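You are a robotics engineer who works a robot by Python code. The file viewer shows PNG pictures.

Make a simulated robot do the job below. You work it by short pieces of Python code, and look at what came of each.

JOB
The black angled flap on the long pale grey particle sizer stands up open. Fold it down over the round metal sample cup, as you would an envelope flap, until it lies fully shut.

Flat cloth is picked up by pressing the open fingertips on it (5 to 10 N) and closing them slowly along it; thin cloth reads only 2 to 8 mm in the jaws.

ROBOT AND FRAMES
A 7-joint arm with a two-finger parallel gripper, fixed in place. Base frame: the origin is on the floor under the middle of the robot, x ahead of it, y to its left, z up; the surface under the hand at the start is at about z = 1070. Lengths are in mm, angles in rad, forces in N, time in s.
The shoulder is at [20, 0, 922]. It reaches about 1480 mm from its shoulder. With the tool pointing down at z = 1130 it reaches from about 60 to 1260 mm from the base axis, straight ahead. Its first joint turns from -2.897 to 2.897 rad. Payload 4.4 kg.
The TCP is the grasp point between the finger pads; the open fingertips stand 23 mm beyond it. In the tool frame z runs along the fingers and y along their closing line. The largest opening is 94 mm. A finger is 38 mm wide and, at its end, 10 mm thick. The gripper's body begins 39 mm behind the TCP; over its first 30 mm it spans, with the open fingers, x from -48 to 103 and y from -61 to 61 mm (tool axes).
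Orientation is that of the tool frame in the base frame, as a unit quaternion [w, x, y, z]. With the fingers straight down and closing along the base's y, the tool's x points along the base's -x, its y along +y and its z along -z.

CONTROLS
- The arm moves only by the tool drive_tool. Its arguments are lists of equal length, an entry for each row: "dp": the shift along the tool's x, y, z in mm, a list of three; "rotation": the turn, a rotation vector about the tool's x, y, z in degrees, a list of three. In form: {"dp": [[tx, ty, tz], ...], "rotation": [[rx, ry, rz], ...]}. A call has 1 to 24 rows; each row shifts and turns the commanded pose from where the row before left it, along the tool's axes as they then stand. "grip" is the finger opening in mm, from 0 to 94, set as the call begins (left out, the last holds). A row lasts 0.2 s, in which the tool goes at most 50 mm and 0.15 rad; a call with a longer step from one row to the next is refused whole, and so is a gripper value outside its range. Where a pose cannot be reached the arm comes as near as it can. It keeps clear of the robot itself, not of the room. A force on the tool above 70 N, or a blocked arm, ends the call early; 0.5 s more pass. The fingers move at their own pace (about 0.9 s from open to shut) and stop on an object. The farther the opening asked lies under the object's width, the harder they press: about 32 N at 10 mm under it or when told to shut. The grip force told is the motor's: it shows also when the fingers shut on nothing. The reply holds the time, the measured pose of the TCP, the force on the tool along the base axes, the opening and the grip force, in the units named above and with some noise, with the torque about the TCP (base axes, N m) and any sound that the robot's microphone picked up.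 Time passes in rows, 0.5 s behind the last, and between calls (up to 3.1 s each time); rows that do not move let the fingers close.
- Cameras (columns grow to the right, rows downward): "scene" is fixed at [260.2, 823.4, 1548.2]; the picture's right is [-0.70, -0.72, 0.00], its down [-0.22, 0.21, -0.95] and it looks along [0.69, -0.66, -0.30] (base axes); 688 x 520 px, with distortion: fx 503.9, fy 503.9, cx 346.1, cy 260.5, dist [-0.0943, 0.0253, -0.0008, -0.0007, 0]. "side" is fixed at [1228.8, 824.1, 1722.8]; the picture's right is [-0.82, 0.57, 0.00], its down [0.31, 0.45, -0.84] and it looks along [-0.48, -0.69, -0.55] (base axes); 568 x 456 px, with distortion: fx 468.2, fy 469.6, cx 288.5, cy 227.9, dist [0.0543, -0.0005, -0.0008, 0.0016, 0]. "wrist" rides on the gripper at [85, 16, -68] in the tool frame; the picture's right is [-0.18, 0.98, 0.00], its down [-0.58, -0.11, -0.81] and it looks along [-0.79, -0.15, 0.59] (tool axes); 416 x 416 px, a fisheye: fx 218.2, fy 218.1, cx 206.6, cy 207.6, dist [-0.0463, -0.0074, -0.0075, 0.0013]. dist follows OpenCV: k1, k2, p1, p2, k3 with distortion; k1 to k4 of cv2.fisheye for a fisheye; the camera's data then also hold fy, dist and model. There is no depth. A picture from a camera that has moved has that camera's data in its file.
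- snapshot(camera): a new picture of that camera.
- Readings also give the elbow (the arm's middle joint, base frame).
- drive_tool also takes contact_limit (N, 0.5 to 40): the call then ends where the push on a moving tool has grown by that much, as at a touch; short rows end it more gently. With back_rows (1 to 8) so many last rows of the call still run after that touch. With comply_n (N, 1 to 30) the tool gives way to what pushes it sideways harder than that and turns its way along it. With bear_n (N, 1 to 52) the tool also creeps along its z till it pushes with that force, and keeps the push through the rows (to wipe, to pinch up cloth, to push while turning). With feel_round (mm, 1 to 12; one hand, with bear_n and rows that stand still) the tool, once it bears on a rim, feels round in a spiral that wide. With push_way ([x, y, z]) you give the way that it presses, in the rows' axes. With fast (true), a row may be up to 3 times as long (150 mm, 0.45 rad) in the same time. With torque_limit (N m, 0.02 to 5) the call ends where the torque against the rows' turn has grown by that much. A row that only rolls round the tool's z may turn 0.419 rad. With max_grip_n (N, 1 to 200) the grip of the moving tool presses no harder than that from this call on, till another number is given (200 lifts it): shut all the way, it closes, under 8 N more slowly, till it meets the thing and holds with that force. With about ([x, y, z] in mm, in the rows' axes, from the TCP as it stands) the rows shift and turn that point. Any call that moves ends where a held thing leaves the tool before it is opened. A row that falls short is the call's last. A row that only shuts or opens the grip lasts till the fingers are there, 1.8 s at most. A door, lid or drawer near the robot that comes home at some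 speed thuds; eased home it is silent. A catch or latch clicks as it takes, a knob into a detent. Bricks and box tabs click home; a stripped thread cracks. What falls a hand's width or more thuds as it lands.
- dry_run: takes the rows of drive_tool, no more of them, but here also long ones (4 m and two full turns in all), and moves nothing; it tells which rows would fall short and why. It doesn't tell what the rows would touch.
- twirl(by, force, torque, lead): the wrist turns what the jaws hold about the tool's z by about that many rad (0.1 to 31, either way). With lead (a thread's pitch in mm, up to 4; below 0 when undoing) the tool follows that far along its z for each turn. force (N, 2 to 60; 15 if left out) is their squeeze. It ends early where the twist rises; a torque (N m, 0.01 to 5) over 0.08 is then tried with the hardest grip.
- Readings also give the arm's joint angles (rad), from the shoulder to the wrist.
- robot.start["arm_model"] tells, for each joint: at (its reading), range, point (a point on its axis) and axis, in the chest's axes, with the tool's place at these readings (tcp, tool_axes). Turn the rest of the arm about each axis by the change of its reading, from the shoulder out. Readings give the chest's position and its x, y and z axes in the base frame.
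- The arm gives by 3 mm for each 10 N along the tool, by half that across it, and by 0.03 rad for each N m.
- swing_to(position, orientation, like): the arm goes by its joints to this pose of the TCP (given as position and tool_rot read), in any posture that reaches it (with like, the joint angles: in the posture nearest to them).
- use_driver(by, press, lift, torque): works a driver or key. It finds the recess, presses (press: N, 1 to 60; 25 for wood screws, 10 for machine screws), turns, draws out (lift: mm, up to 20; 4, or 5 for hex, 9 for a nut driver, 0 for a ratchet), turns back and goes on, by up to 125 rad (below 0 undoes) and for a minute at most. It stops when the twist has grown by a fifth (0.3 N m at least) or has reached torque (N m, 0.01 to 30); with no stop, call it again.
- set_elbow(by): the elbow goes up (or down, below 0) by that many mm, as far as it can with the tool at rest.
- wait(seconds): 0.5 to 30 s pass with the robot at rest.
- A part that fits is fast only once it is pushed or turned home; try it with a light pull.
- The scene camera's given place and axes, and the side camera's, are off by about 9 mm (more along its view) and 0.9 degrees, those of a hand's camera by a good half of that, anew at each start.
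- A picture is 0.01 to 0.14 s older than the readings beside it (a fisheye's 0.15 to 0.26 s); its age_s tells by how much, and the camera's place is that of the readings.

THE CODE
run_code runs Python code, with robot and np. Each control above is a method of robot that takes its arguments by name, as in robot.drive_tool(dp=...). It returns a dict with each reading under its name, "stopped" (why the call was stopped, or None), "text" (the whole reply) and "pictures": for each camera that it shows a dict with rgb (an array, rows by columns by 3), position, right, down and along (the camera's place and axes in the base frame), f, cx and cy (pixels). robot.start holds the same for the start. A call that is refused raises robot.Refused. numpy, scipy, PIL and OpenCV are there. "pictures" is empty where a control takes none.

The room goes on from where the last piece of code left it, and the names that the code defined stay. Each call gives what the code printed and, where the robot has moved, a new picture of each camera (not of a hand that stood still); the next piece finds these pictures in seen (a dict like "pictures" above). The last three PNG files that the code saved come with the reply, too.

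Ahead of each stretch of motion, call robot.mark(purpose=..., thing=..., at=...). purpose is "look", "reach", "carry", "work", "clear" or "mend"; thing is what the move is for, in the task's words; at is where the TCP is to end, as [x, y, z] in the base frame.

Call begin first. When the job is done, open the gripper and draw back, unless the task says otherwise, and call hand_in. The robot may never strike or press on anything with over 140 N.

Request:
begin()

```text
The code runs in /workdir/runs/start0.
time: 0.0
position: [758.0, 129.4, 1510.6]
tool_rot: [0.001, 0.0, 1.0, 0.0]
force: [0.6, -0.3, 0.6]
wrist_torque: [-0.03, 0.01, -0.04]
opening: 93.9
gripper_force: 0.1
joint angles: [-0.173, 0.164, -0.084, 1.41, 0.0, 1.651, 0.173]
elbow: [149.5, 23.2, 1588.3]
chest position: [0.4, 0.6, 923.4]
chest axes: [[1.0, 0.0004, 0.0], [-0.0004, 1.0, 0.0], [0.0, 0.0, 1.0]]
at 0 s; pictures: scene, wrist, side
```

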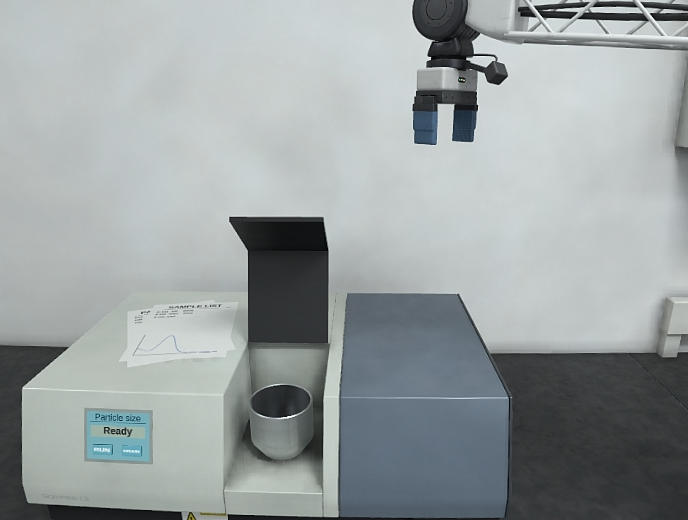

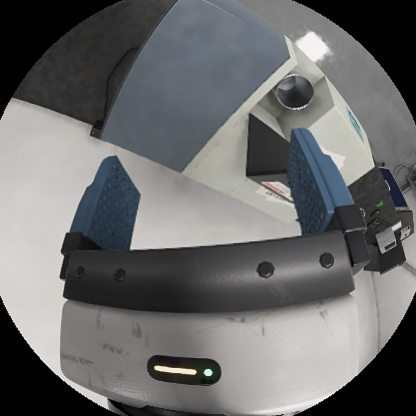

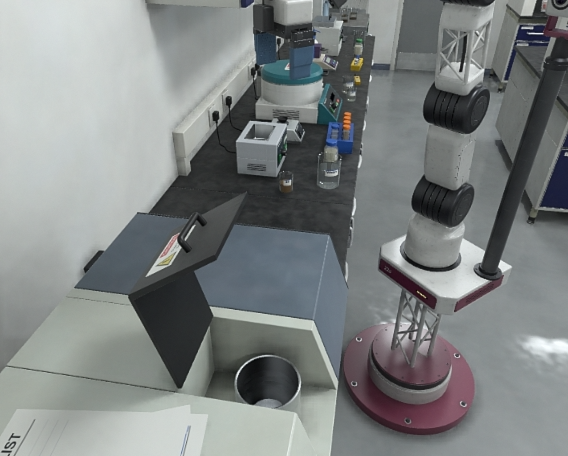

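```python
import cv2
from PIL import Image
print(robot.start.keys())
print(robot.start['arm_model'])
P=robot.start['pictures']
for k,v in P.items():
    print(k,{a:b for a,b in v.items() if a!='rgb'})
def crop(img,box,s,name):
    x0,y0,x1,y1=box
    c=cv2.resize(img[y0:y1,x0:x1],None,fx=s,fy=s,interpolation=cv2.INTER_CUBIC)
    c=c.copy()
    for x in range((x0//20+1)*20,x1,20):
        X=int((x-x0+.5)*s); cv2.line(c,(X,0),(X,8),(255,0,0),1); cv2.putText(c,str(x),(X-12,20),0,.4,(255,0,0),1)
    for y in range((y0//20+1)*20,y1,20):
        Y=int((y-y0+.5)*s); cv2.line(c,(0,Y),(8,Y),(255,0,0),1); cv2.putText(c,str(y),(10,Y+4),0,.4,(255,0,0),1)
    Image.fromarray(c).save(name)
def gam(img,g=0.6): return (255*(img/255.)**g).astype(np.uint8)
crop(gam(P['scene']['rgb']),(200,200,370,520),4,'a.png')
crop(gam(P['side']['rgb']),(110,175,350,456),4,'b.png')
crop(gam(P['wrist']['rgb']),(170,30,380,240),5,'c.png')
```

```text
dict_keys(['stopped', 'text', 'time', 'position', 'tool_rot', 'force', 'wrist_torque', 'opening', 'gripper_force', 'joint angles', 'elbow', 'chest position', 'chest axes', 'pictures', 'arm_model'])
{'at': [-0.17331, 0.16441, -0.08378, 1.40953, 0.00017, 1.65161, 0.17314], 'range': [[-2.86234, 2.86234], [-1.46608, 2.05949], [-0.45379, 1.65806], [0.03491, 2.56563], [-2.86234, 2.86234], [-2.00713, 2.00713], [-3.00197, 3.00197]], 'point': [[20.0, 0.0, -221.9], [20.0, 0.0, 0.0], [74.5, 9.5, 333.4], [149.4, 22.6, 666.4], [341.5, 56.3, 731.3], [758.1, 129.2, 765.4], [758.1, 129.2, 695.4]], 'axis': [[0.0, 0.0, -1.0], [-0.1725, 0.985, 0.0], [-0.1725, 0.985, 0.0], [-0.1725, 0.985, 0.0], [0.9818, 0.1719, 0.0805], [-0.1725, 0.985, 0.0001], [-0.0003, 0.0001, -1.0]], 'slides': [False, False, False, False, False, False, False], 'tcp': [758.1, 129.3, 588.4], 'tool_axes': [[-1.0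, -0.0001, 0.0003], [-0.0001, 1.0, 0.0001], [-0.0003, 0.0001, -1.0]]}
scene {'position': array([ 260.2,  823.4, 1548.2]), 'right': array([-0.6952, -0.7188,  0.    ]), 'down': array([-0.2175,  0.2103, -0.9531]), 'along': array([ 0.6851, -0.6626, -0.3026]), 'f': 503.9, 'cx': 346.1, 'cy': 260.5, 'fy': 503.9, 'dist': array([-0.0943,  0.0253, -0.0008, -0.0007,  0.    ]), 'model': 'radial', 'age_s': 0.072}
wrist {'position': array([ 671.6,  146.4, 1580.6]), 'right': array([ 1.830e-01,  9.831e-01, -8.000e-04]), 'down': array([ 0.5823, -0.1077,  0.8058]), 'along': array([ 0.7921, -0.1479, -0.5921]), 'f': 218.2, 'cx': 206.6, 'cy': 207.6, 'fy': 218.1, 'dist': array([-0.0463, -0.0074, -0.0075,  0.0013]), 'model': 'fisheye', 'age_s': 0.241}
side {'position': array([1228.8,  824.1, 1722.8]), 'right': array([-0.823 ,  0.5681,  0.    ]), 'down': array([ 0.3098,  0.4489, -0.8382]), 'along': array([-0.4761, -0.6898, -0.5454]), 'f': 468.2, 'cx': 288.5, 'cy': 227.9, 'fy': 469.6, 'dist': array([ 0.0543, -0.0005, -0.0008,  0.0016,  0.    ]), 'model': 'radial', 'age_s': 0.1}
at 0 s; pictures: a.png, b.png, c.png
```

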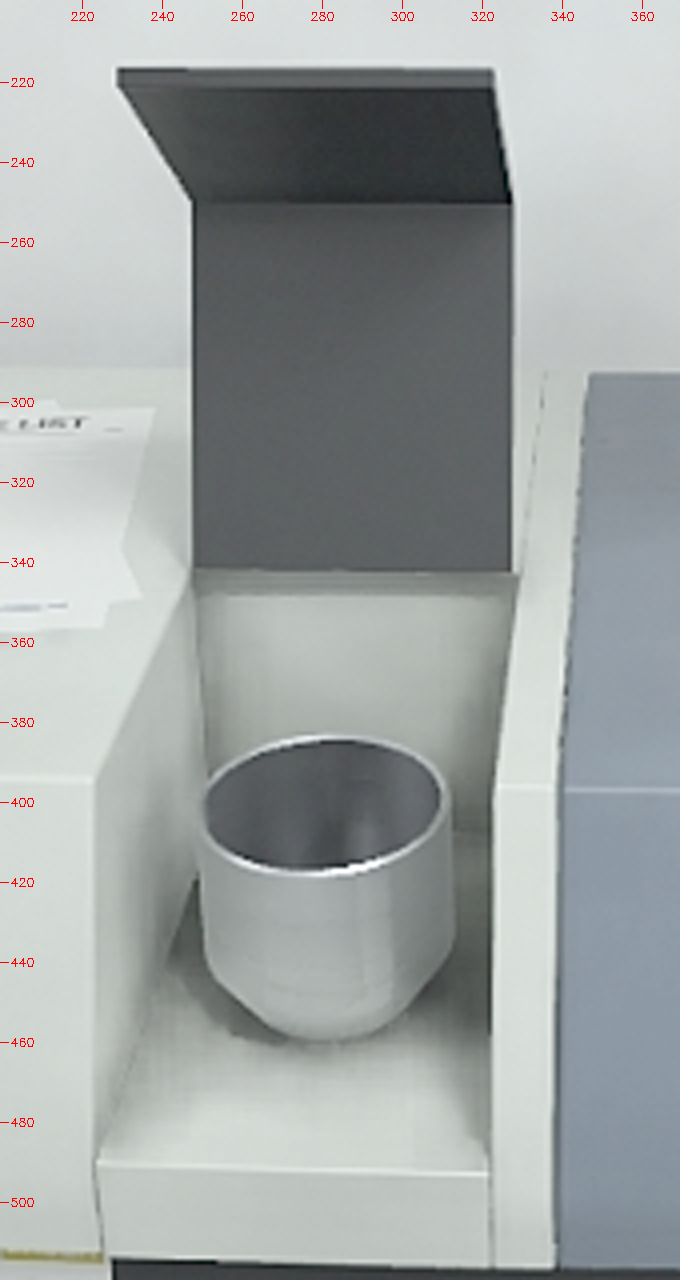

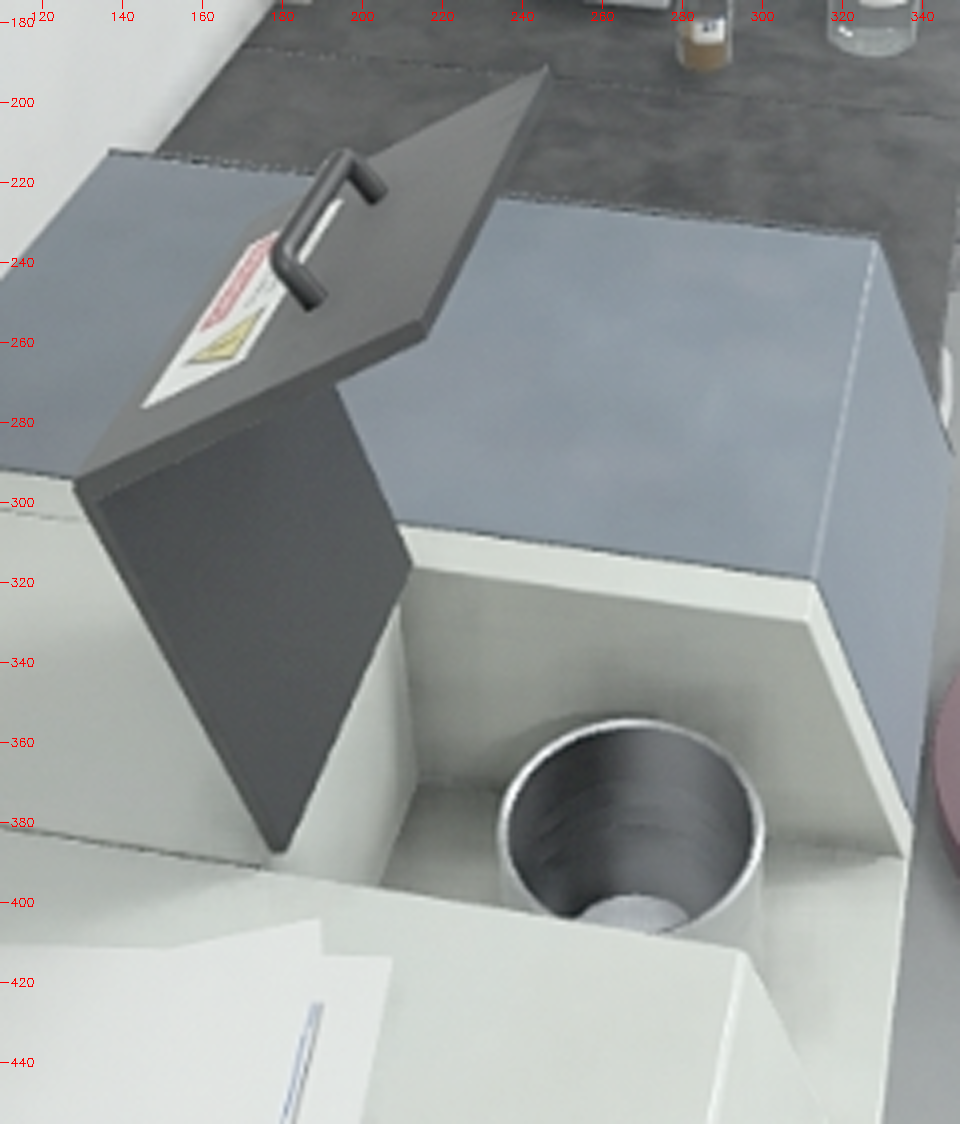

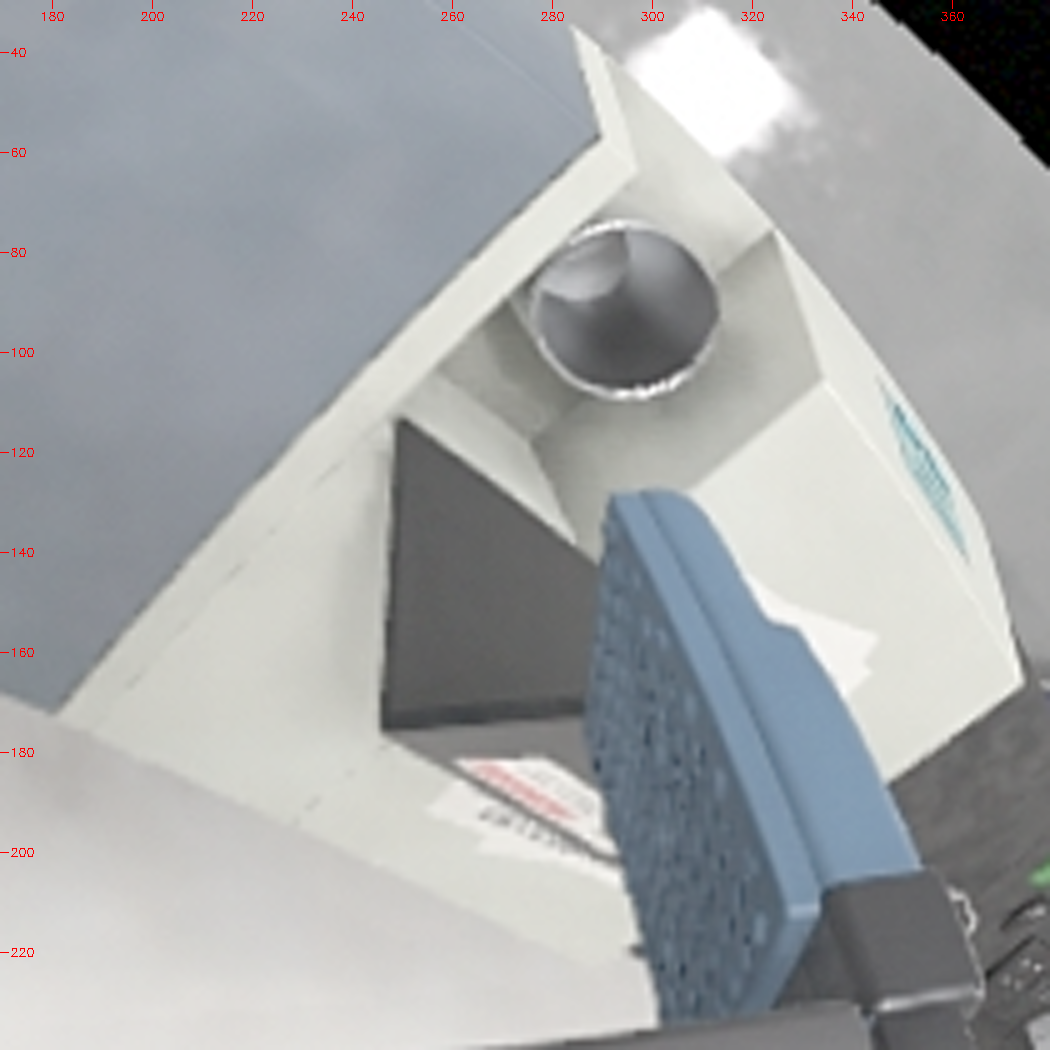

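```python
from scipy.spatial.transform import Rotation as Ro
from scipy.optimize import least_squares
np.set_printoptions(precision=3,suppress=True)
def K(c): return np.array([[c['f'],0,c['cx']],[0,c['fy'],c['cy']],[0,0,1.]])
def Rc(c): return np.array([c['right'],c['down'],c['along']]).T
def ray(c,uv):
    p=np.array(uv,float).reshape(1,1,2)
    n=(cv2.fisheye.undistortPoints(p,K(c),np.array(c['dist'])) if c['model']=='fisheye' else cv2.undistortPoints(p,K(c),np.array(c['dist'])))[0,0]
    d=Rc(c)@np.array([n[0],n[1],1]); return np.array(c['position']),d/np.linalg.norm(d)
def proj(c,X):
    X=np.atleast_2d(X); q=(X-c['position'])@Rc(c)
    if c['model']=='fisheye':
        r=np.hypot(q[:,0],q[:,1]); th=np.arctan2(r,q[:,2]); k=c['dist']
        td=th*(1+k[0]*th**2+k[1]*th**4+k[2]*th**6+k[3]*th**8)
        return np.c_[c['f']*td*q[:,0]/r+c['cx'],c['fy']*td*q[:,1]/r+c['cy']]
    return cv2.projectPoints(q.reshape(-1,1,3),np.zeros(3),np.zeros(3),K(c),np.array(c['dist']))[0][:,0]
def tri(obs,C=P):
    A=np.zeros((3,3));b=np.zeros(3)
    for k,uv in obs.items():
        o,d=ray(C[k],uv);M=np.eye(3)-np.outer(d,d);A+=M;b+=M@o
    X=np.linalg.solve(A,b)
    return X,{k:(proj(C[k],X)[0]-uv).round(1) for k,uv in obs.items()}
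sc=lambda X,Y:np.array([200+X/4-.5,200+Y/4-.5])
sd=lambda X,Y:np.array([110+X/4-.5,175+Y/4-.5])
wr=lambda X,Y:np.array([170+X/5-.5,30+Y/5-.5])
O={'tipoL':dict(scene=sc(117,68),side=sd(419,321)),
'tipoR':dict(scene=sc(493,69),side=sd(546,64)),
'tipiL':dict(scene=sc(118,86),side=sd(425,340)),
'tipiR':dict(scene=sc(494,87),side=sd(551,82)),
'bendiL':dict(scene=sc(192,201),side=sd(97,503)),
'hingeL':dict(scene=sc(193,568),side=sd(287,851)),
'hingeR':dict(scene=sc(511,572),side=sd(413,567),wrist=wr(405,417)),
'corL':dict(scene=sc(95,778),side=sd(742,951),wrist=wr(823,380)),
'corR':dict(scene=sc(497,786),side=sd(808,622),wrist=wr(637,168)),
'corB':dict(scene=sc(563,788),side=sd(815,581),wrist=wr(601,137)),
'floL':dict(scene=sc(99,1160),wrist=wr(775,230)),
'floR':dict(scene=sc(488,1172),side=sd(905,857)),
'blueBackL':dict(scene=sc(590,373),side=np.array([75,287.5]),wrist=wr(55,712)),
'blueBackR':dict(scene=np.array([458,294]),side=sd(110,150)),
'blueFrontR':dict(scene=np.array([508,397]),side=sd(876,240)),
}
for k,o in O.items(): print(k,*tri(o))
crop(gam(P['scene']['rgb']),(390,0,530,160),6,'a.png')
crop(gam(P['side']['rgb']),(230,0,350,100),8,'b.png')
crop(gam(P['side']['rgb']),(160,195,230,270),12,'c.png')
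```

```text
tipoL [1029.079  365.903 1357.164] {'scene': array([ 1.2, -2. ]), 'side': array([0.6, 3.1])}
tipoR [ 911.46   246.665 1359.336] {'scene': array([ 1.6, -3.4]), 'side': array([0.6, 4.2])}
tipiL [1027.958  366.603 1349.34 ] {'scene': array([ 1.2, -2. ]), 'side': array([0.7, 3.1])}
tipiR [ 910.089  247.495 1351.37 ] {'scene': array([ 1.6, -3.3]), 'side': array([0.6, 4. ])}
bendiL [1120.943  272.484 1257.228] {'scene': array([ 1.1, -1.7]), 'side': array([0.6, 2.8])}
hingeL [1085.339  306.961 1072.376] {'scene': array([ 1.9, -2.2]), 'side': array([1. , 3.6])}
hingeR [ 962.568  200.041 1078.296] {'scene': array([-0.7, -2.5]), 'side': array([5.9, 3.6]), 'wrist': array([-3. ,  2.1])}
corL [ 948.207  453.155 1070.163] {'scene': array([ 0.2, -1.7]), 'side': array([6.4, 2. ]), 'wrist': array([-2.2,  1.5])}
corR [ 822.48   331.105 1073.064] {'scene': array([ 0.7, -2.7]), 'side': array([5.8, 2.6]), 'wrist': array([-2.5,  1.8])}
corB [ 803.919  311.823 1073.328] {'scene': array([-0.2, -3.3]), 'side': array([5.5, 2.7]), 'wrist': array([-3. ,  1.2])}
floL [898.652 498.656 919.794] {'scene': array([-1. , -0.6]), 'wrist': array([-0.3, -0.5])}
floR [788.442 363.846 909.532] {'scene': array([ 3.3, -3.9]), 'side': array([1.9, 4.1])}
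blueBackL [1156.728  -42.626 1068.957] {'scene': array([-1.2, -2.2]), 'side': array([6.6, 5.9]), 'wrist': array([-2.9,  2.8])}
blueBackR [ 954.616 -276.445 1065.523] {'scene': array([ 2.3, -4.7]), 'side': array([1. , 5.3])}
blueFrontR [ 601.686   93.898 1068.905] {'scene': array([ 2.8, -5. ]), 'side': array([1., 4.])}
at 0 s; pictures: a.png, b.png, c.png
```

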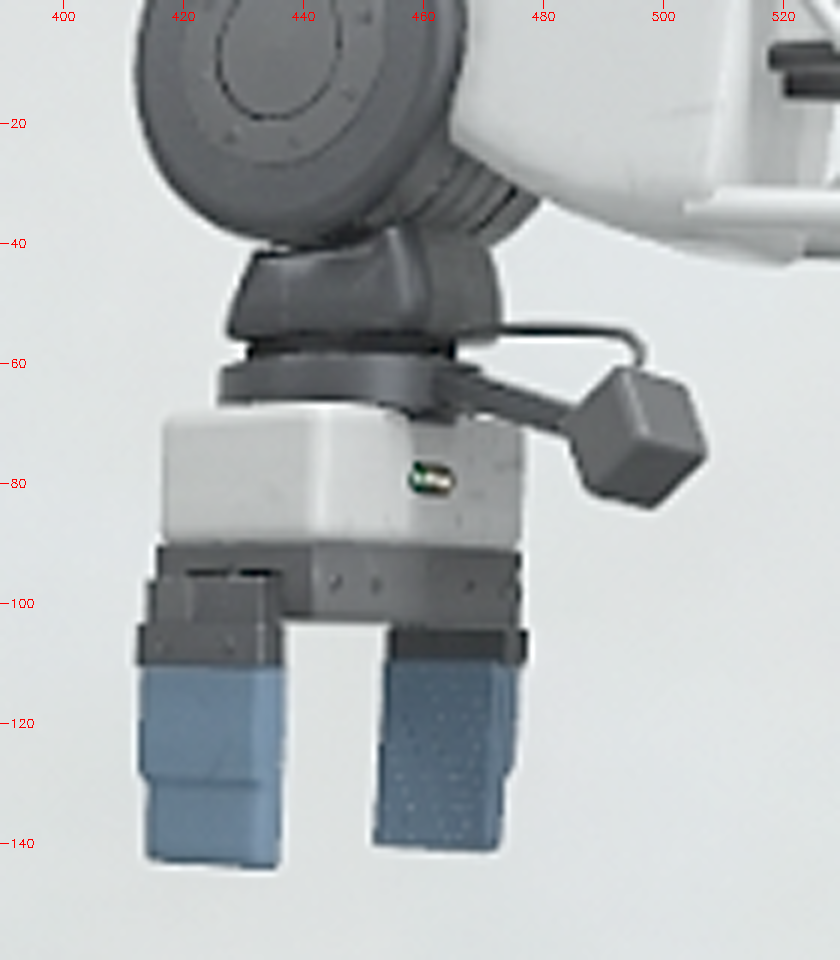

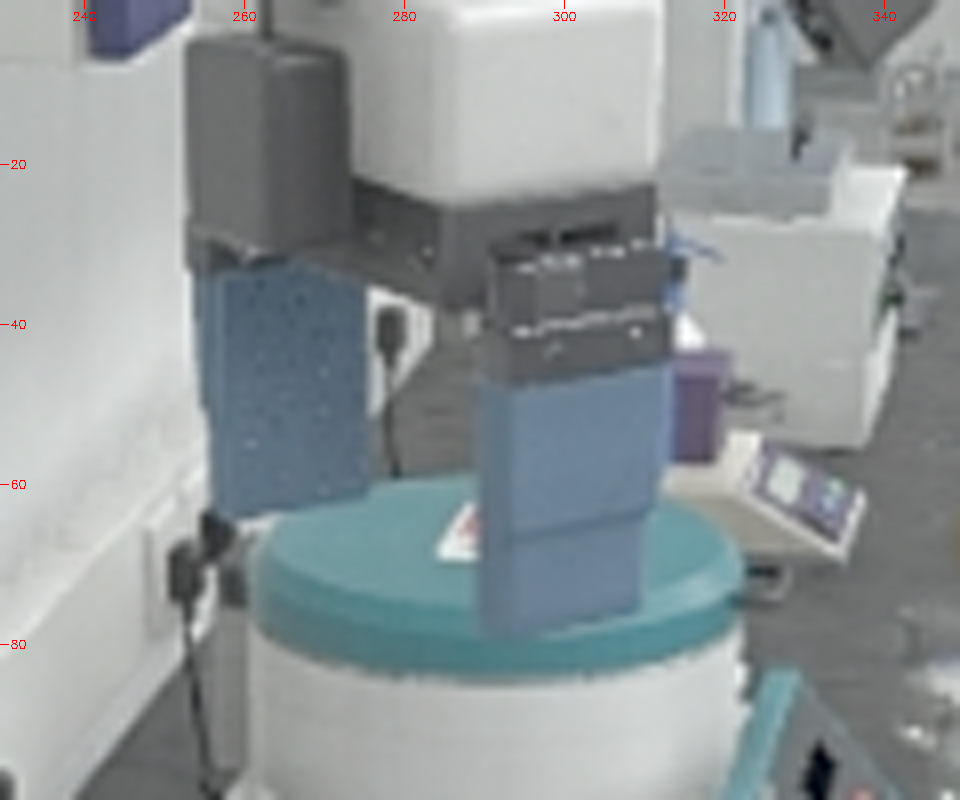

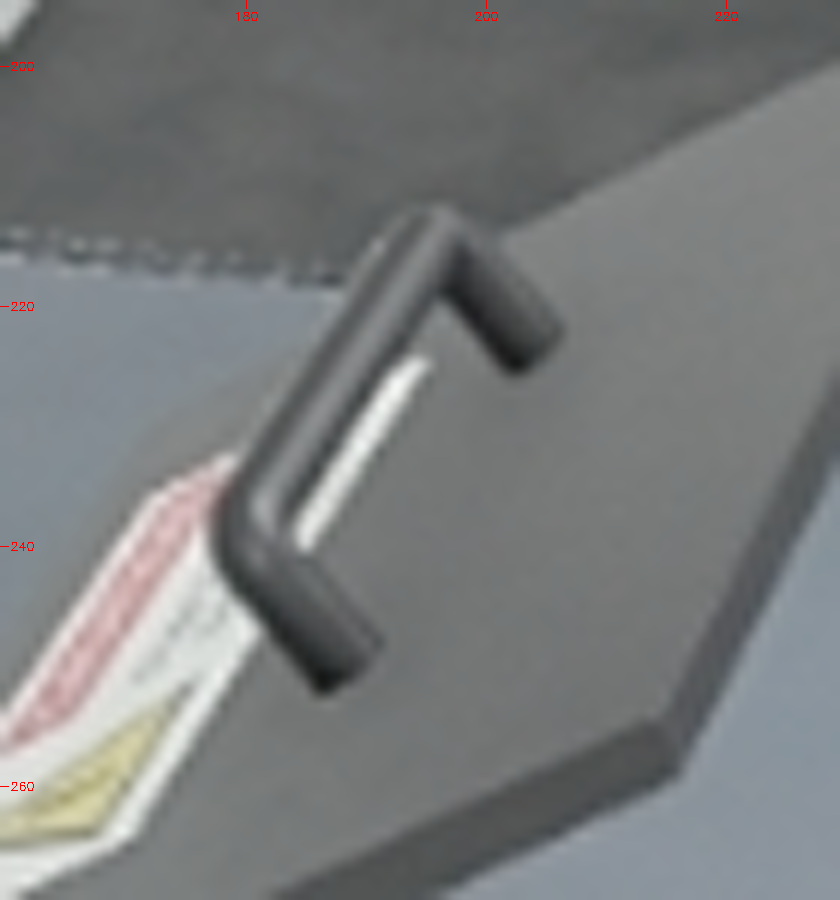

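```python
s2=lambda X,Y:np.array([390+X/6-.5,Y/6-.5])
d2=lambda X,Y:np.array([230+X/8-.5,Y/8-.5])
d3=lambda X,Y:np.array([160+X/12-.5,195+Y/12-.5])
T0=np.array([758.0,129.4,1510.6])
known=[('scene',T0+[18,-47,-23],s2(374,843)),('scene',T0+[-18,-56,-23],s2(499,851)),('scene',T0+[18,56,-23],s2(146,860)),('scene',T0+[-18,47,-23],s2(279,867)),
('side',T0+[18,-47,-23],d2(222,518)),('side',T0+[-18,-47,-23],d2(369,494)),('side',T0+[18,47,-23],d2(479,629)),('side',T0+[-18,56,-23],d2(641,610))]
for c,X,uv in known: print(c,proj(P[c],X)[0]-uv)
names=dict(ox=1022,oy=250,oz=1072,yaw=np.radians(45.8),hw=84,nw=88,tov=40,tow=285,tiv=41,tiw=277,biv=-55,biw=185,hv=0,hz=3,cv=195,fv=250,fw=-155,bu=-112,bv=-300,bu2=-410,bov=-60,bow=190,
 Hu=35,Hv=5,Hw=280,Bv=20,Bw=255)
keys=list(names); cams=['scene','side','wrist']
def adj(c,d):
    R=Ro.from_rotvec(d[3:]).as_matrix(); o=dict(c); o['position']=c['position']+d[:3]
    U,_,Vt=np.linalg.svd(Rc(c)); M=R@U@Vt
    o['right'],o['down'],o['along']=M.T
    return o
def frame(m):
    u=np.array([np.cos(m['yaw']),np.sin(m['yaw']),0]);v=np.array([-u[1],u[0],0]);return np.array([m['ox'],m['oy'],m['oz']]),np.c_[u,v,[0,0,1]]
def pts(m):
    g=m
    return {'tipoL':(g['hw'],g['tov'],g['tow']),'tipoR':(-g['hw'],g['tov'],g['tow']),'tipiL':(g['hw'],g['tiv'],g['tiw']),'tipiR':(-g['hw'],g['tiv'],g['tiw']),
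    'bendiL':(g['hw'],g['biv'],g['biw']),'bendiR':(-g['hw'],g['biv'],g['biw']),'bendoL':(g['hw'],g['bov'],g['bow']),'bendoR':(-g['hw'],g['bov'],g['bow']),
    'hingeL':(g['hw'],0,g['hz']),'hingeR':(-g['hw'],0,g['hz']),'corL':(g['nw'],g['cv'],0),'corR':(-g['nw'],g['cv'],0),'corB':(g['bu'],g['cv'],0),
    'floL':(g['nw'],g['fv'],g['fw']),'floR':(-g['nw'],g['fv'],g['fw']),'blueBackL':(g['bu'],g['bv'],0),'blueBackR':(g['bu2'],g['bv'],0),'blueFrontR':(g['bu2'],g['cv'],0),
    'HL':(g['Hu'],g['Hv'],g['Hw']),'HR':(-g['Hu'],g['Hv'],g['Hw']),'BL':(g['Hu'],g['Bv'],g['Bw']),'BR':(-g['Hu'],g['Bv'],g['Bw'])}
O['bendiR']=dict(scene=sc(513,204),wrist=wr(385,712))
O['bendoL']=dict(side=sd(74,485)); O['bendoR']=dict(wrist=wr(381,731))
O['blueBackL'].pop('side',None)
O['HL']=dict(side=d3(252,530));O['HR']=dict(side=d3(436,238));O['BL']=dict(side=d3(348,660));O['BR']=dict(side=d3(532,345))
def res(x):
    m=dict(zip(keys,x[18:])); C={k:adj(P[k],x[6*i:6*i+6]) for i,k in enumerate(cams)}
    o,F=frame(m); p=pts(m); r=[]
    for k,ob in O.items():
        for c,uv in ob.items(): r+=list((proj(C[c],o+F@np.array(p[k]))[0]-uv)/0.7)
    for c,X,uv in known: r+=list((proj(C[c],X)[0]-uv)/1.2)
    for i,s in enumerate([1,1,.6]):
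        r+=list(x[6*i:6*i+3]/(6*s))+list(x[6*i+3:6*i+6]/(0.01*s))
    r.append((m['oz']-1070)/6); r.append(m['hv'])
    return np.array(r)
x0=np.r_[np.zeros(18),list(names.values())]
S=least_squares(res,x0,loss='soft_l1',x_scale='jac')
m=dict(zip(keys,S.x[18:])); C={k:adj(P[k],S.x[6*i:6*i+6]) for i,k in enumerate(cams)}
sig=np.sqrt(np.diag(np.linalg.pinv(S.jac.T@S.jac)))
print(S.x[:18].reshape(3,6),S.cost)
for k,s in zip(keys,sig[18:]): print(k,round(m[k],3),'+-',round(s,3))
o,F=frame(m);p=pts(m)
for k,ob in O.items(): print(k,{c:(proj(C[c],o+F@np.array(p[k]))[0]-uv).round(1) for c,uv in ob.items()})
```

```text
scene [-5.031 -1.238]
scene [-5.207 -1.562]
scene [-4.735 -1.212]
scene [-5.159 -1.281]
side [ 4.51  11.126]
side [ 2.656 11.051]
side [ 1.986 10.098]
side [ 2.11  10.125]
[[-1.801  2.162  0.832 -0.    -0.003  0.01 ]
 [ 0.046 -7.483 -0.244  0.027  0.001 -0.006]
 [ 5.084  0.35  -1.223 -0.003 -0.007  0.001]] 16.813568479350216
ox 1025.414 +- 2.514
oy 266.198 +- 2.516
oz 1068.289 +- 2.783
yaw 0.785 +- 0.005
hw 82.901 +- 0.625
nw 87.043 +- 0.819
tov 75.863 +- 2.072
tow 289.274 +- 2.109
tiv 77.363 +- 2.025
tiw 281.592 +- 2.068
biv -50.149 +- 1.767
biw 190.264 +- 1.872
hv 0.0 +- 1.0
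hz 7.155 +- 1.372
cv 189.474 +- 1.619
fv 247.108 +- 2.056
fw -156.998 +- 1.951
bu -115.562 +- 1.212
bv -304.255 +- 3.207
bu2 -405.626 +- 2.818
bov -56.844 +- 1.603
bow 196.734 +- 2.187
Hu 32.97 +- 0.926
Hv 9.622 +- 1.856
Hw 269.274 +- 2.313
Bv 20.114 +- 1.795
Bw 253.162 +- 2.262
tipoL {'scene': array([ 0.4, -0.1]), 'side': array([-0.2, -0.1])}
tipoR {'scene': array([-0. , -0.2]), 'side': array([0.4, 0.3])}
tipiL {'scene': array([ 0.2, -0.1]), 'side': array([-0.1,  0.1])}
tipiR {'scene': array([-0.3, -0.2]), 'side': array([0.2, 0.2])}
bendiL {'scene': array([0.1, 0.4]), 'side': array([-0.4, -0.5])}
hingeL {'scene': array([ 0.3, -0.1]), 'side': array([0. , 0.6])}
hingeR {'scene': array([0.3, 0. ]), 'side': array([ 0.1, -1. ]), 'wrist': array([-0.3, -0.2])}
corL {'scene': array([-0. ,  0.2]), 'side': array([ 1.1, -0.2]), 'wrist': array([0.3, 0.3])}
corR {'scene': array([-0.5,  0.2]), 'side': array([-0.6,  0.3]), 'wrist': array([-0. ,  1.1])}
corB {'scene': array([-0.4, -0.1]), 'side': array([-0.3, -0.4]), 'wrist': array([-0.7, -0. ])}
floL {'scene': array([-1.3, -0. ]), 'wrist': array([-0.2, -0.1])}
floR {'scene': array([ 1.1, -0.1]), 'side': array([-0. ,  0.2])}
blueBackL {'scene': array([ 0., -0.]), 'wrist': array([0.2, 0.2])}
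blueBackR {'scene': array([-1.1, -0.6]), 'side': array([0.3, 0.5])}
blueFrontR {'scene': array([0.5, 0.2]), 'side': array([ 0.1, -0.1])}
bendiR {'scene': array([0.1, 0.1]), 'wrist': array([ 0.8, -0.2])}
bendoL {'side': array([ 0., -0.])}
bendoR {'wrist': array([-0.1, -0. ])}
HL {'side': array([-0.2,  0.3])}
HR {'side': array([ 0.3, -0.3])}
BL {'side': array([ 0.1, -0.4])}
BR {'side': array([-0.2,  0.4])}
at 0 s; pictures: none, as the robot has not moved
```

```python
U,V,W=F.T
def B(u,v,w): return o+F@np.array([u,v,w])
def L(X): return F.T@(np.array(X)-o)
def Rq(q): return Ro.from_quat([q[1],q[2],q[3],q[0]]).as_matrix()
def Rtool(t):  # t deg: tilt of tool z from straight down toward +V
    t=np.radians(t); z=np.sin(t)*V-np.cos(t)*W; x=-U; return np.c_[x,np.cross(z,x),z]
def rows(p0,R0,poses):
    dp=[];ro=[]
    for p1,R1 in poses:
        dp.append((R0.T@(p1-p0)).tolist()); ro.append(np.degrees(Ro.from_matrix(R0.T@R1).as_rotvec()).tolist()); p0,R0=p1,R1
    return dict(dp=dp,rotation=ro)
cp=np.array(robot.start['position']);cR=Rq(robot.start['tool_rot'])
bar=B(0,m['Hv'],m['Hw']); Rg=Rtool(35); zg=Rg[:,2]
pre=bar-zg*65; gp=bar-zg*9
hinge=B(0,-5,3.5)
def arc(p,R,a):
    Q=Ro.from_rotvec(-U*np.radians(a)).as_matrix(); return hinge+Q@(p-hinge),Q@R
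print(bar,pre,gp,L(arc(bar,Rg,105)[0]))
poses=[(pre,Rg),(gp,Rg)]+[arc(gp,Rg,a) for a in range(15,106,15)]
pe,Re=poses[-1]; poses.append((pe-Re[:,2]*100,Re))
print(robot.dry_run(**rows(cp,cR,poses))['text'])
# niche back wall, seen from the side
def onplane(c,uv,ax,val):
    a,d=ray(c,uv);a=L(a);d=F.T@d;return a+d*(val-a[ax])/d[ax]
print(onplane(C['side'],sd(401,620),0,-87),onplane(C['side'],sd(418,782),0,-87))
print(onplane(C['scene'],sc(520,575),2,0),onplane(C['scene'],sc(192,572),2,0))
```

```text
[1018.612  273.004 1337.563] [1044.968  246.634 1390.808] [1022.261  269.353 1344.935] [  0.    247.934 -79.411]
would fall short: row 1 (row 1: joint 6 at its end (1 is at the shoulder); short by 18.0 mm and 0.052 rad; another posture of the arm reaches the last pose)
[-87.    -11.084 -37.848] [ -87.     -11.217 -158.802]
[-86.214 -10.878   0.   ] [86.443 -9.115  0.   ]
at 0 s; pictures: scene, wrist, side
```

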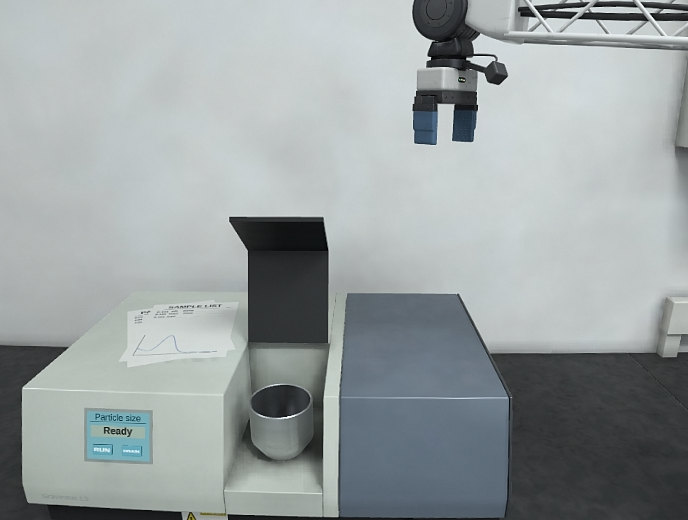

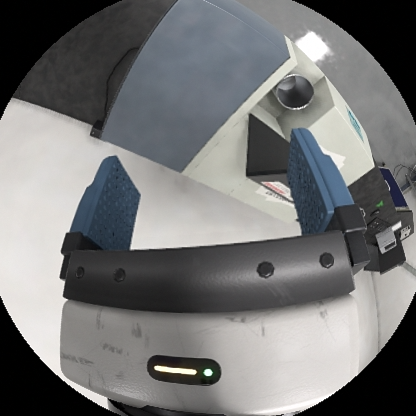

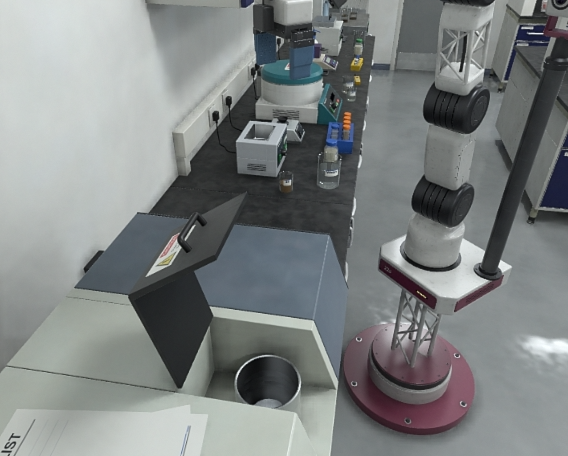

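```python
from scipy.spatial.transform import Slerp
Rg=Rtool(20); zg=Rg[:,2]
pre=bar-zg*60; gp=bar-zg*10
hinge=B(0,-6,4)
poses=[(pre,Rg),(gp,Rg)]+[arc(gp,Rg,a) for a in range(15,106,15)]
pe,Re=poses[-1]; poses.append((pe-Re[:,2]*100,Re))
print(robot.dry_run(**rows(cp,cR,poses))['text'])
def ease(t): return t*t*(3-2*t)
def bez(ps,s):
    ps=[np.array(p) for p in ps]
    while len(ps)>1: ps=[a+(b-a)*s for a,b in zip(ps,ps[1:])]
    return ps[0]
sl=Slerp([0,1],Ro.from_matrix([cR,Rg]))
N=14
app=[(bez([cp,pre-zg*70,pre],ease(i/N)),sl(ease(i/N)).as_matrix()) for i in range(1,N+1)]
rw=rows(cp,cR,app)
print(np.linalg.norm(rw['dp'],axis=1),np.linalg.norm(rw['rotation'],axis=1))
for p_,R_ in app: print(L(p_+23*R_[:,2]))
print(robot.dry_run(**rw)['text'])
```

```text
every row is in reach
[ 9.173 24.972 36.306 42.846 44.814 42.872 37.995 31.354 24.184 17.633
 12.489  8.767  5.6    2.028] [0.715 2.002 3.074 3.932 4.575 5.004 5.218 5.218 5.004 4.575 3.932 3.074
 2.002 0.715]
[-277.496   88.688  417.825]
[-254.858   79.057  413.633]
[-221.968   65.255  407.109]
[-183.208   49.341  398.61 ]
[-142.784   33.277  388.502]
[-104.33    18.726  377.179]
[-70.642   6.904 365.07 ]
[-43.501  -1.503 352.655]
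[-23.625  -6.362 340.46 ]
[-10.721  -8.068 329.062]
[ -3.65   -7.449 319.075]
[ -0.709  -5.624 311.143]
[ -0.015  -3.804 305.919]
[  0.     -3.033 304.043]
every row is in reach
at 0 s; pictures: scene, wrist, side
```

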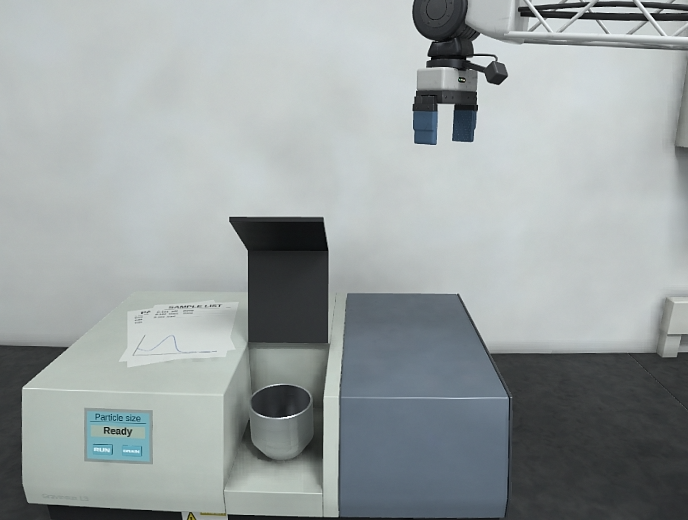

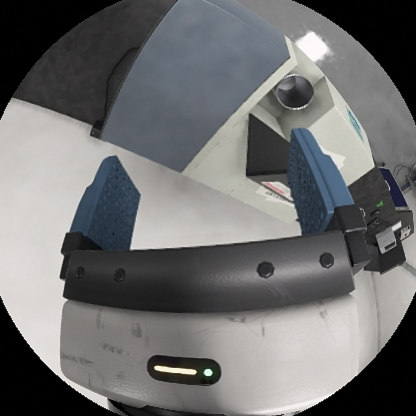

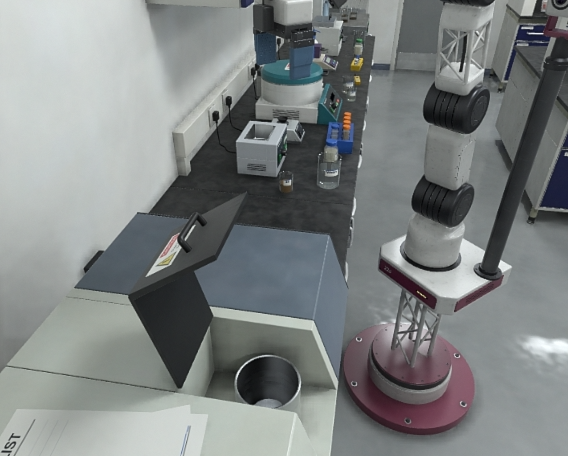

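```python
Rg=Rtool(25); zg=Rg[:,2]
pre=bar-zg*60; gp=bar-zg*10
sl=Slerp([0,1],Ro.from_matrix([cR,Rg]))
app=[(bez([cp,pre-zg*70,pre],ease(i/N)),sl(ease(i/N)).as_matrix()) for i in range(1,N+1)]
rw=rows(cp,cR,app)
t=robot.dry_run(**rw)['text']; print(t)
if 'every row' in t:
    robot.mark(purpose='reach',thing='handle of the black angled flap',at=gp.tolist())
    r=robot.drive_tool(**rw,grip=34); print(r['text']); cp,cR=app[-1]; print(cp)
```

```text
every row is in reach
time: 3.2
position: [1038.2, 254.9, 1390.5]
tool_rot: [-0.083, -0.373, 0.902, 0.199]
force: [-0.1, -0.1, -0.5]
wrist_torque: [-0.05, 0.05, -0.01]
opening: 34.1
gripper_force: 0.1
joint angles: [-0.187, 0.764, -0.099, 0.744, 0.386, 1.962, -0.489]
elbow: [489.2, 87.3, 1406.4]
joints allow a turn about the tool's z of: [3.491, -2.443]
chest position: [0.4, 0.6, 923.4]
chest axes: [[1.0, -0.0001, 0.0], [0.0001, 1.0, 0.0], [0.0, 0.0, 1.0]]
[1036.538  255.069 1391.941]
at 3 s; pictures: scene, wrist, side
```

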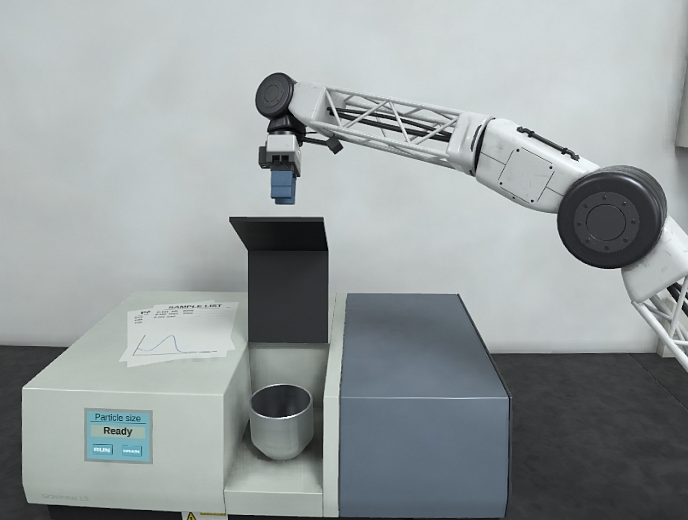

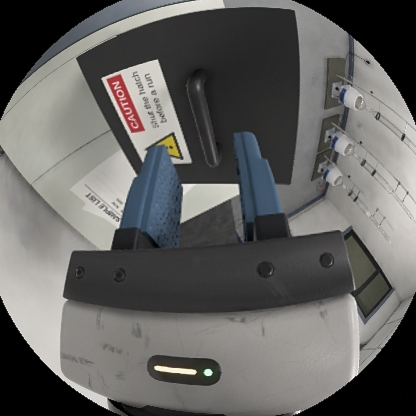

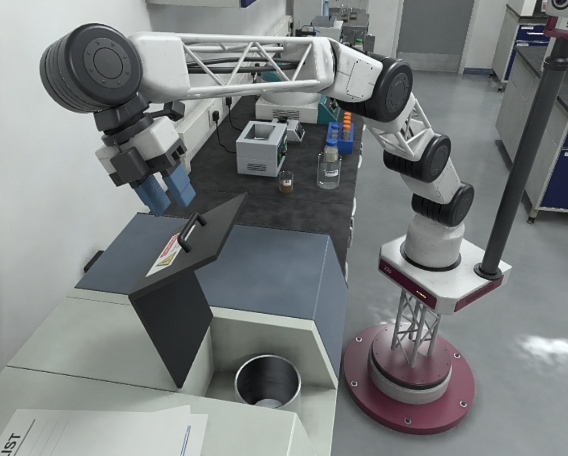

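```python
P1=dict(seen); r1=r
Tp=np.array(r['position']);TR=Rq(r['tool_rot'])
def overlay(c,img,box,s,Xs,name):
    crop(gam(img,.55),box,s,name); im=np.array(Image.open(name))
    for X in Xs:
        uv=(proj(c,X)[0]-box[:2]+.5)*s; cv2.drawMarker(im,tuple(int(a) for a in uv),(0,255,0),0,10,1)
    Image.fromarray(im).save(name)
fl=[B(*p[k]) for k in ['tipoL','tipoR','bendoL','bendoR','HL','HR','BL','BR']]
ft=[Tp+TR@np.array([a,b,23]) for a in(-18,18) for b in (-17,17)]
overlay(P1['wrist'],P1['wrist']['rgb'],(60,0,320,220),4,fl+ft,'a.png')
overlay(C['side'],P1['side']['rgb'],(115,155,260,305),7,fl+ft,'b.png')
overlay(C['scene'],P1['scene']['rgb'],(215,140,345,260),7,fl+ft,'c.png')
```

```text
at 3 s; pictures: a.png, b.png, c.png
```

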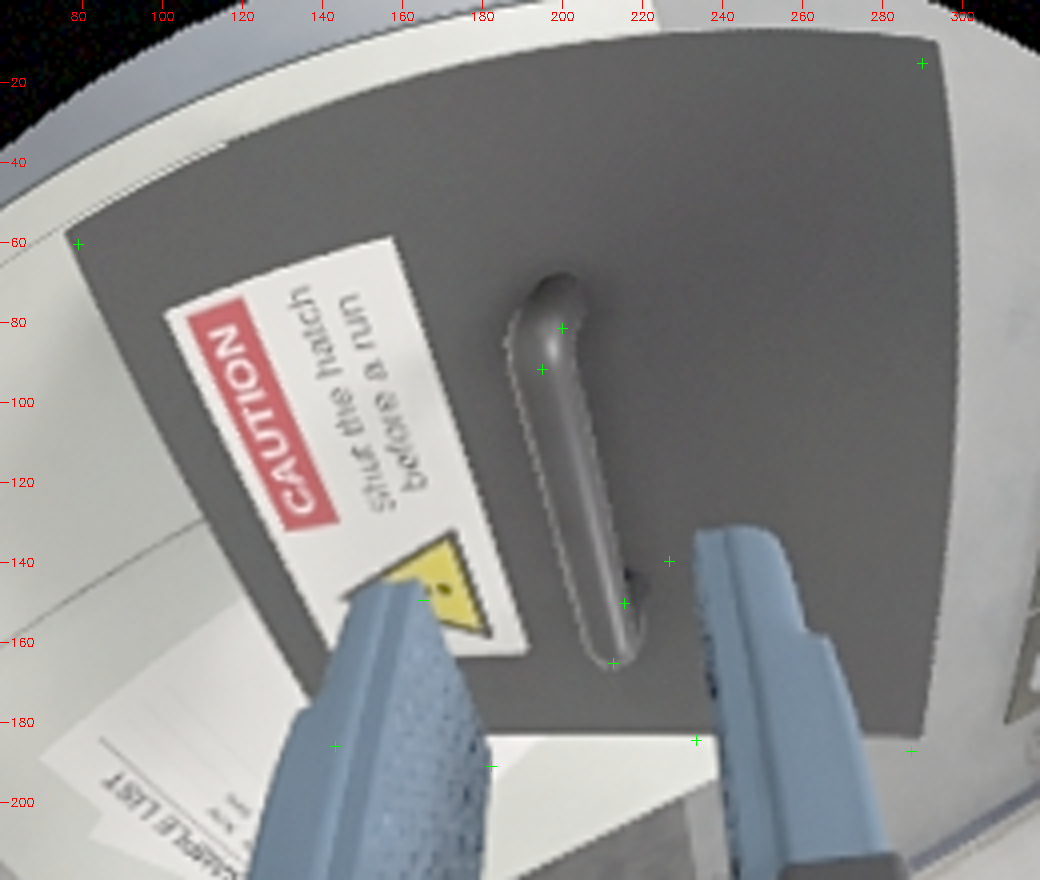

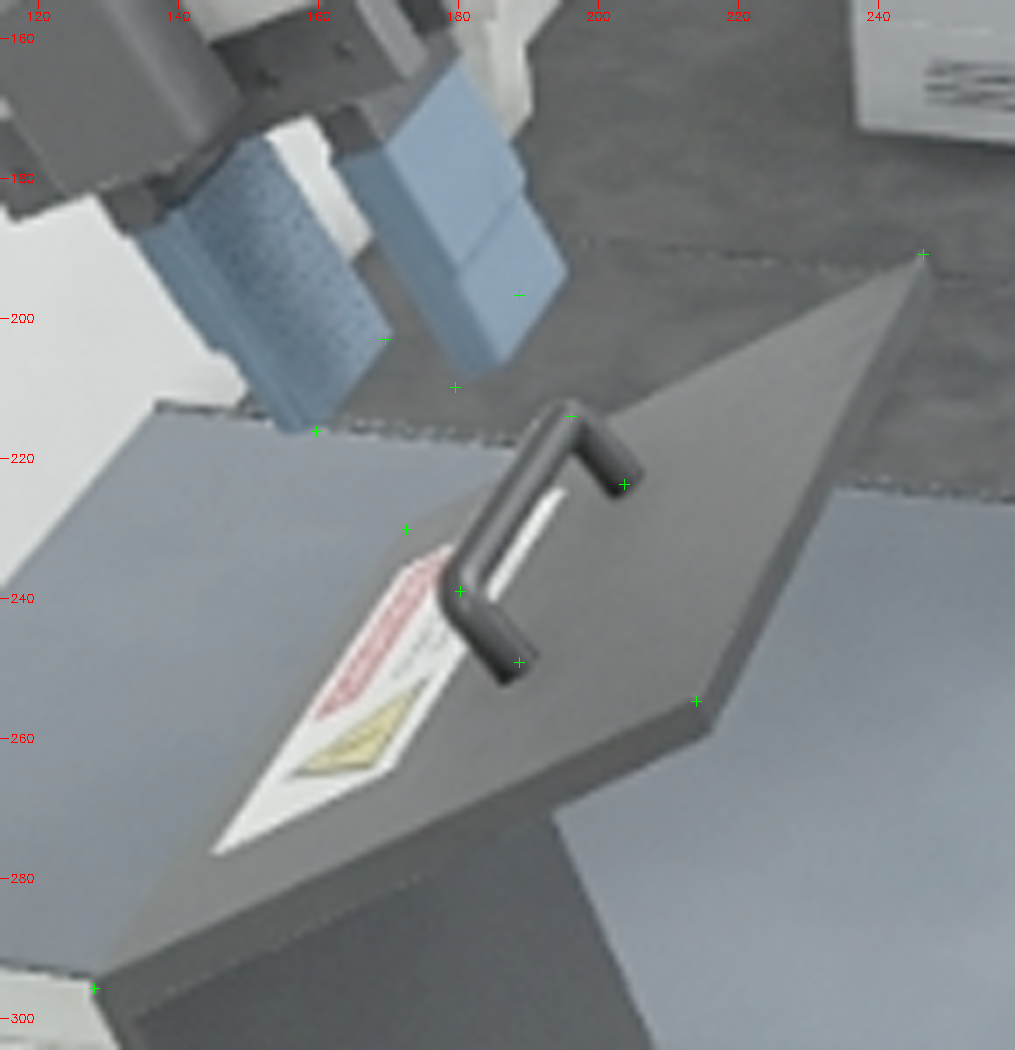

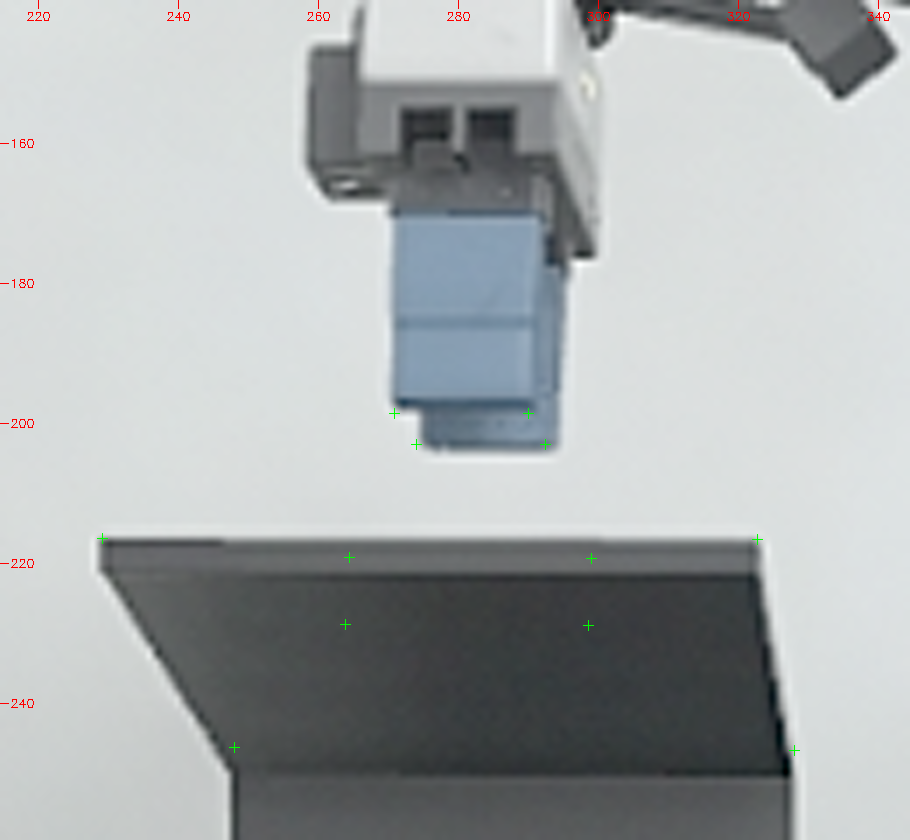

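```python
print(TR.T@(bar-Tp))
ps=[(cp+zg*49.5*ease(i/6),Rg) for i in range(1,7)]
r=robot.drive_tool(**rows(cp,cR,ps)); cp,cR=ps[-1]; print(r['text'],cp)
if np.linalg.norm(r['force'])<4:
    r=robot.drive_tool(dp=[[0,0,0]],rotation=[[0,0,0]],grip=0,max_grip_n=25); print(r['text'])
```

```text
[ 1.005  1.871 59.239]
time: 4.7
position: [1021.3, 269.9, 1347.4]
tool_rot: [-0.083, -0.373, 0.903, 0.199]
force: [-0.2, 0.0, 0.0]
wrist_torque: [0.0, -0.06, 0.0]
opening: 34.1
gripper_force: 0.1
joint angles: [-0.202, 0.689, -0.052, 0.88, 0.375, 1.854, -0.515]
elbow: [466.9, 90.4, 1425.6]
joints allow a turn about the tool's z of: [3.491, -2.443]
chest position: [0.4, 0.6, 923.4]
chest axes: [[1.0, 0.0, 0.0], [0.0, 1.0, 0.0], [0.0, 0.0, 1.0]] [1021.749  269.865 1347.079]
time: 6.1
position: [1021.4, 269.9, 1347.0]
tool_rot: [-0.083, -0.373, 0.902, 0.199]
force: [-2.5, -1.4, 1.1]
mean force: [0.07, -0.2, 0.16]
wrist_torque: [0.03, -0.03, 0.1]
opening: 10.0
gripper_force: 23.9
joint angles: [-0.202, 0.689, -0.051, 0.88, 0.375, 1.854, -0.518]
elbow: [465.6, 92.2, 1425.8]
joints allow a turn about the tool's z of: [3.491, -2.443]
chest position: [0.4, 0.6, 923.4]
chest axes: [[1.0, 0.0, 0.0], [0.0, 1.0, 0.0], [0.0, 0.0, 1.0]]
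at 6 s; pictures: scene, wrist, side
```

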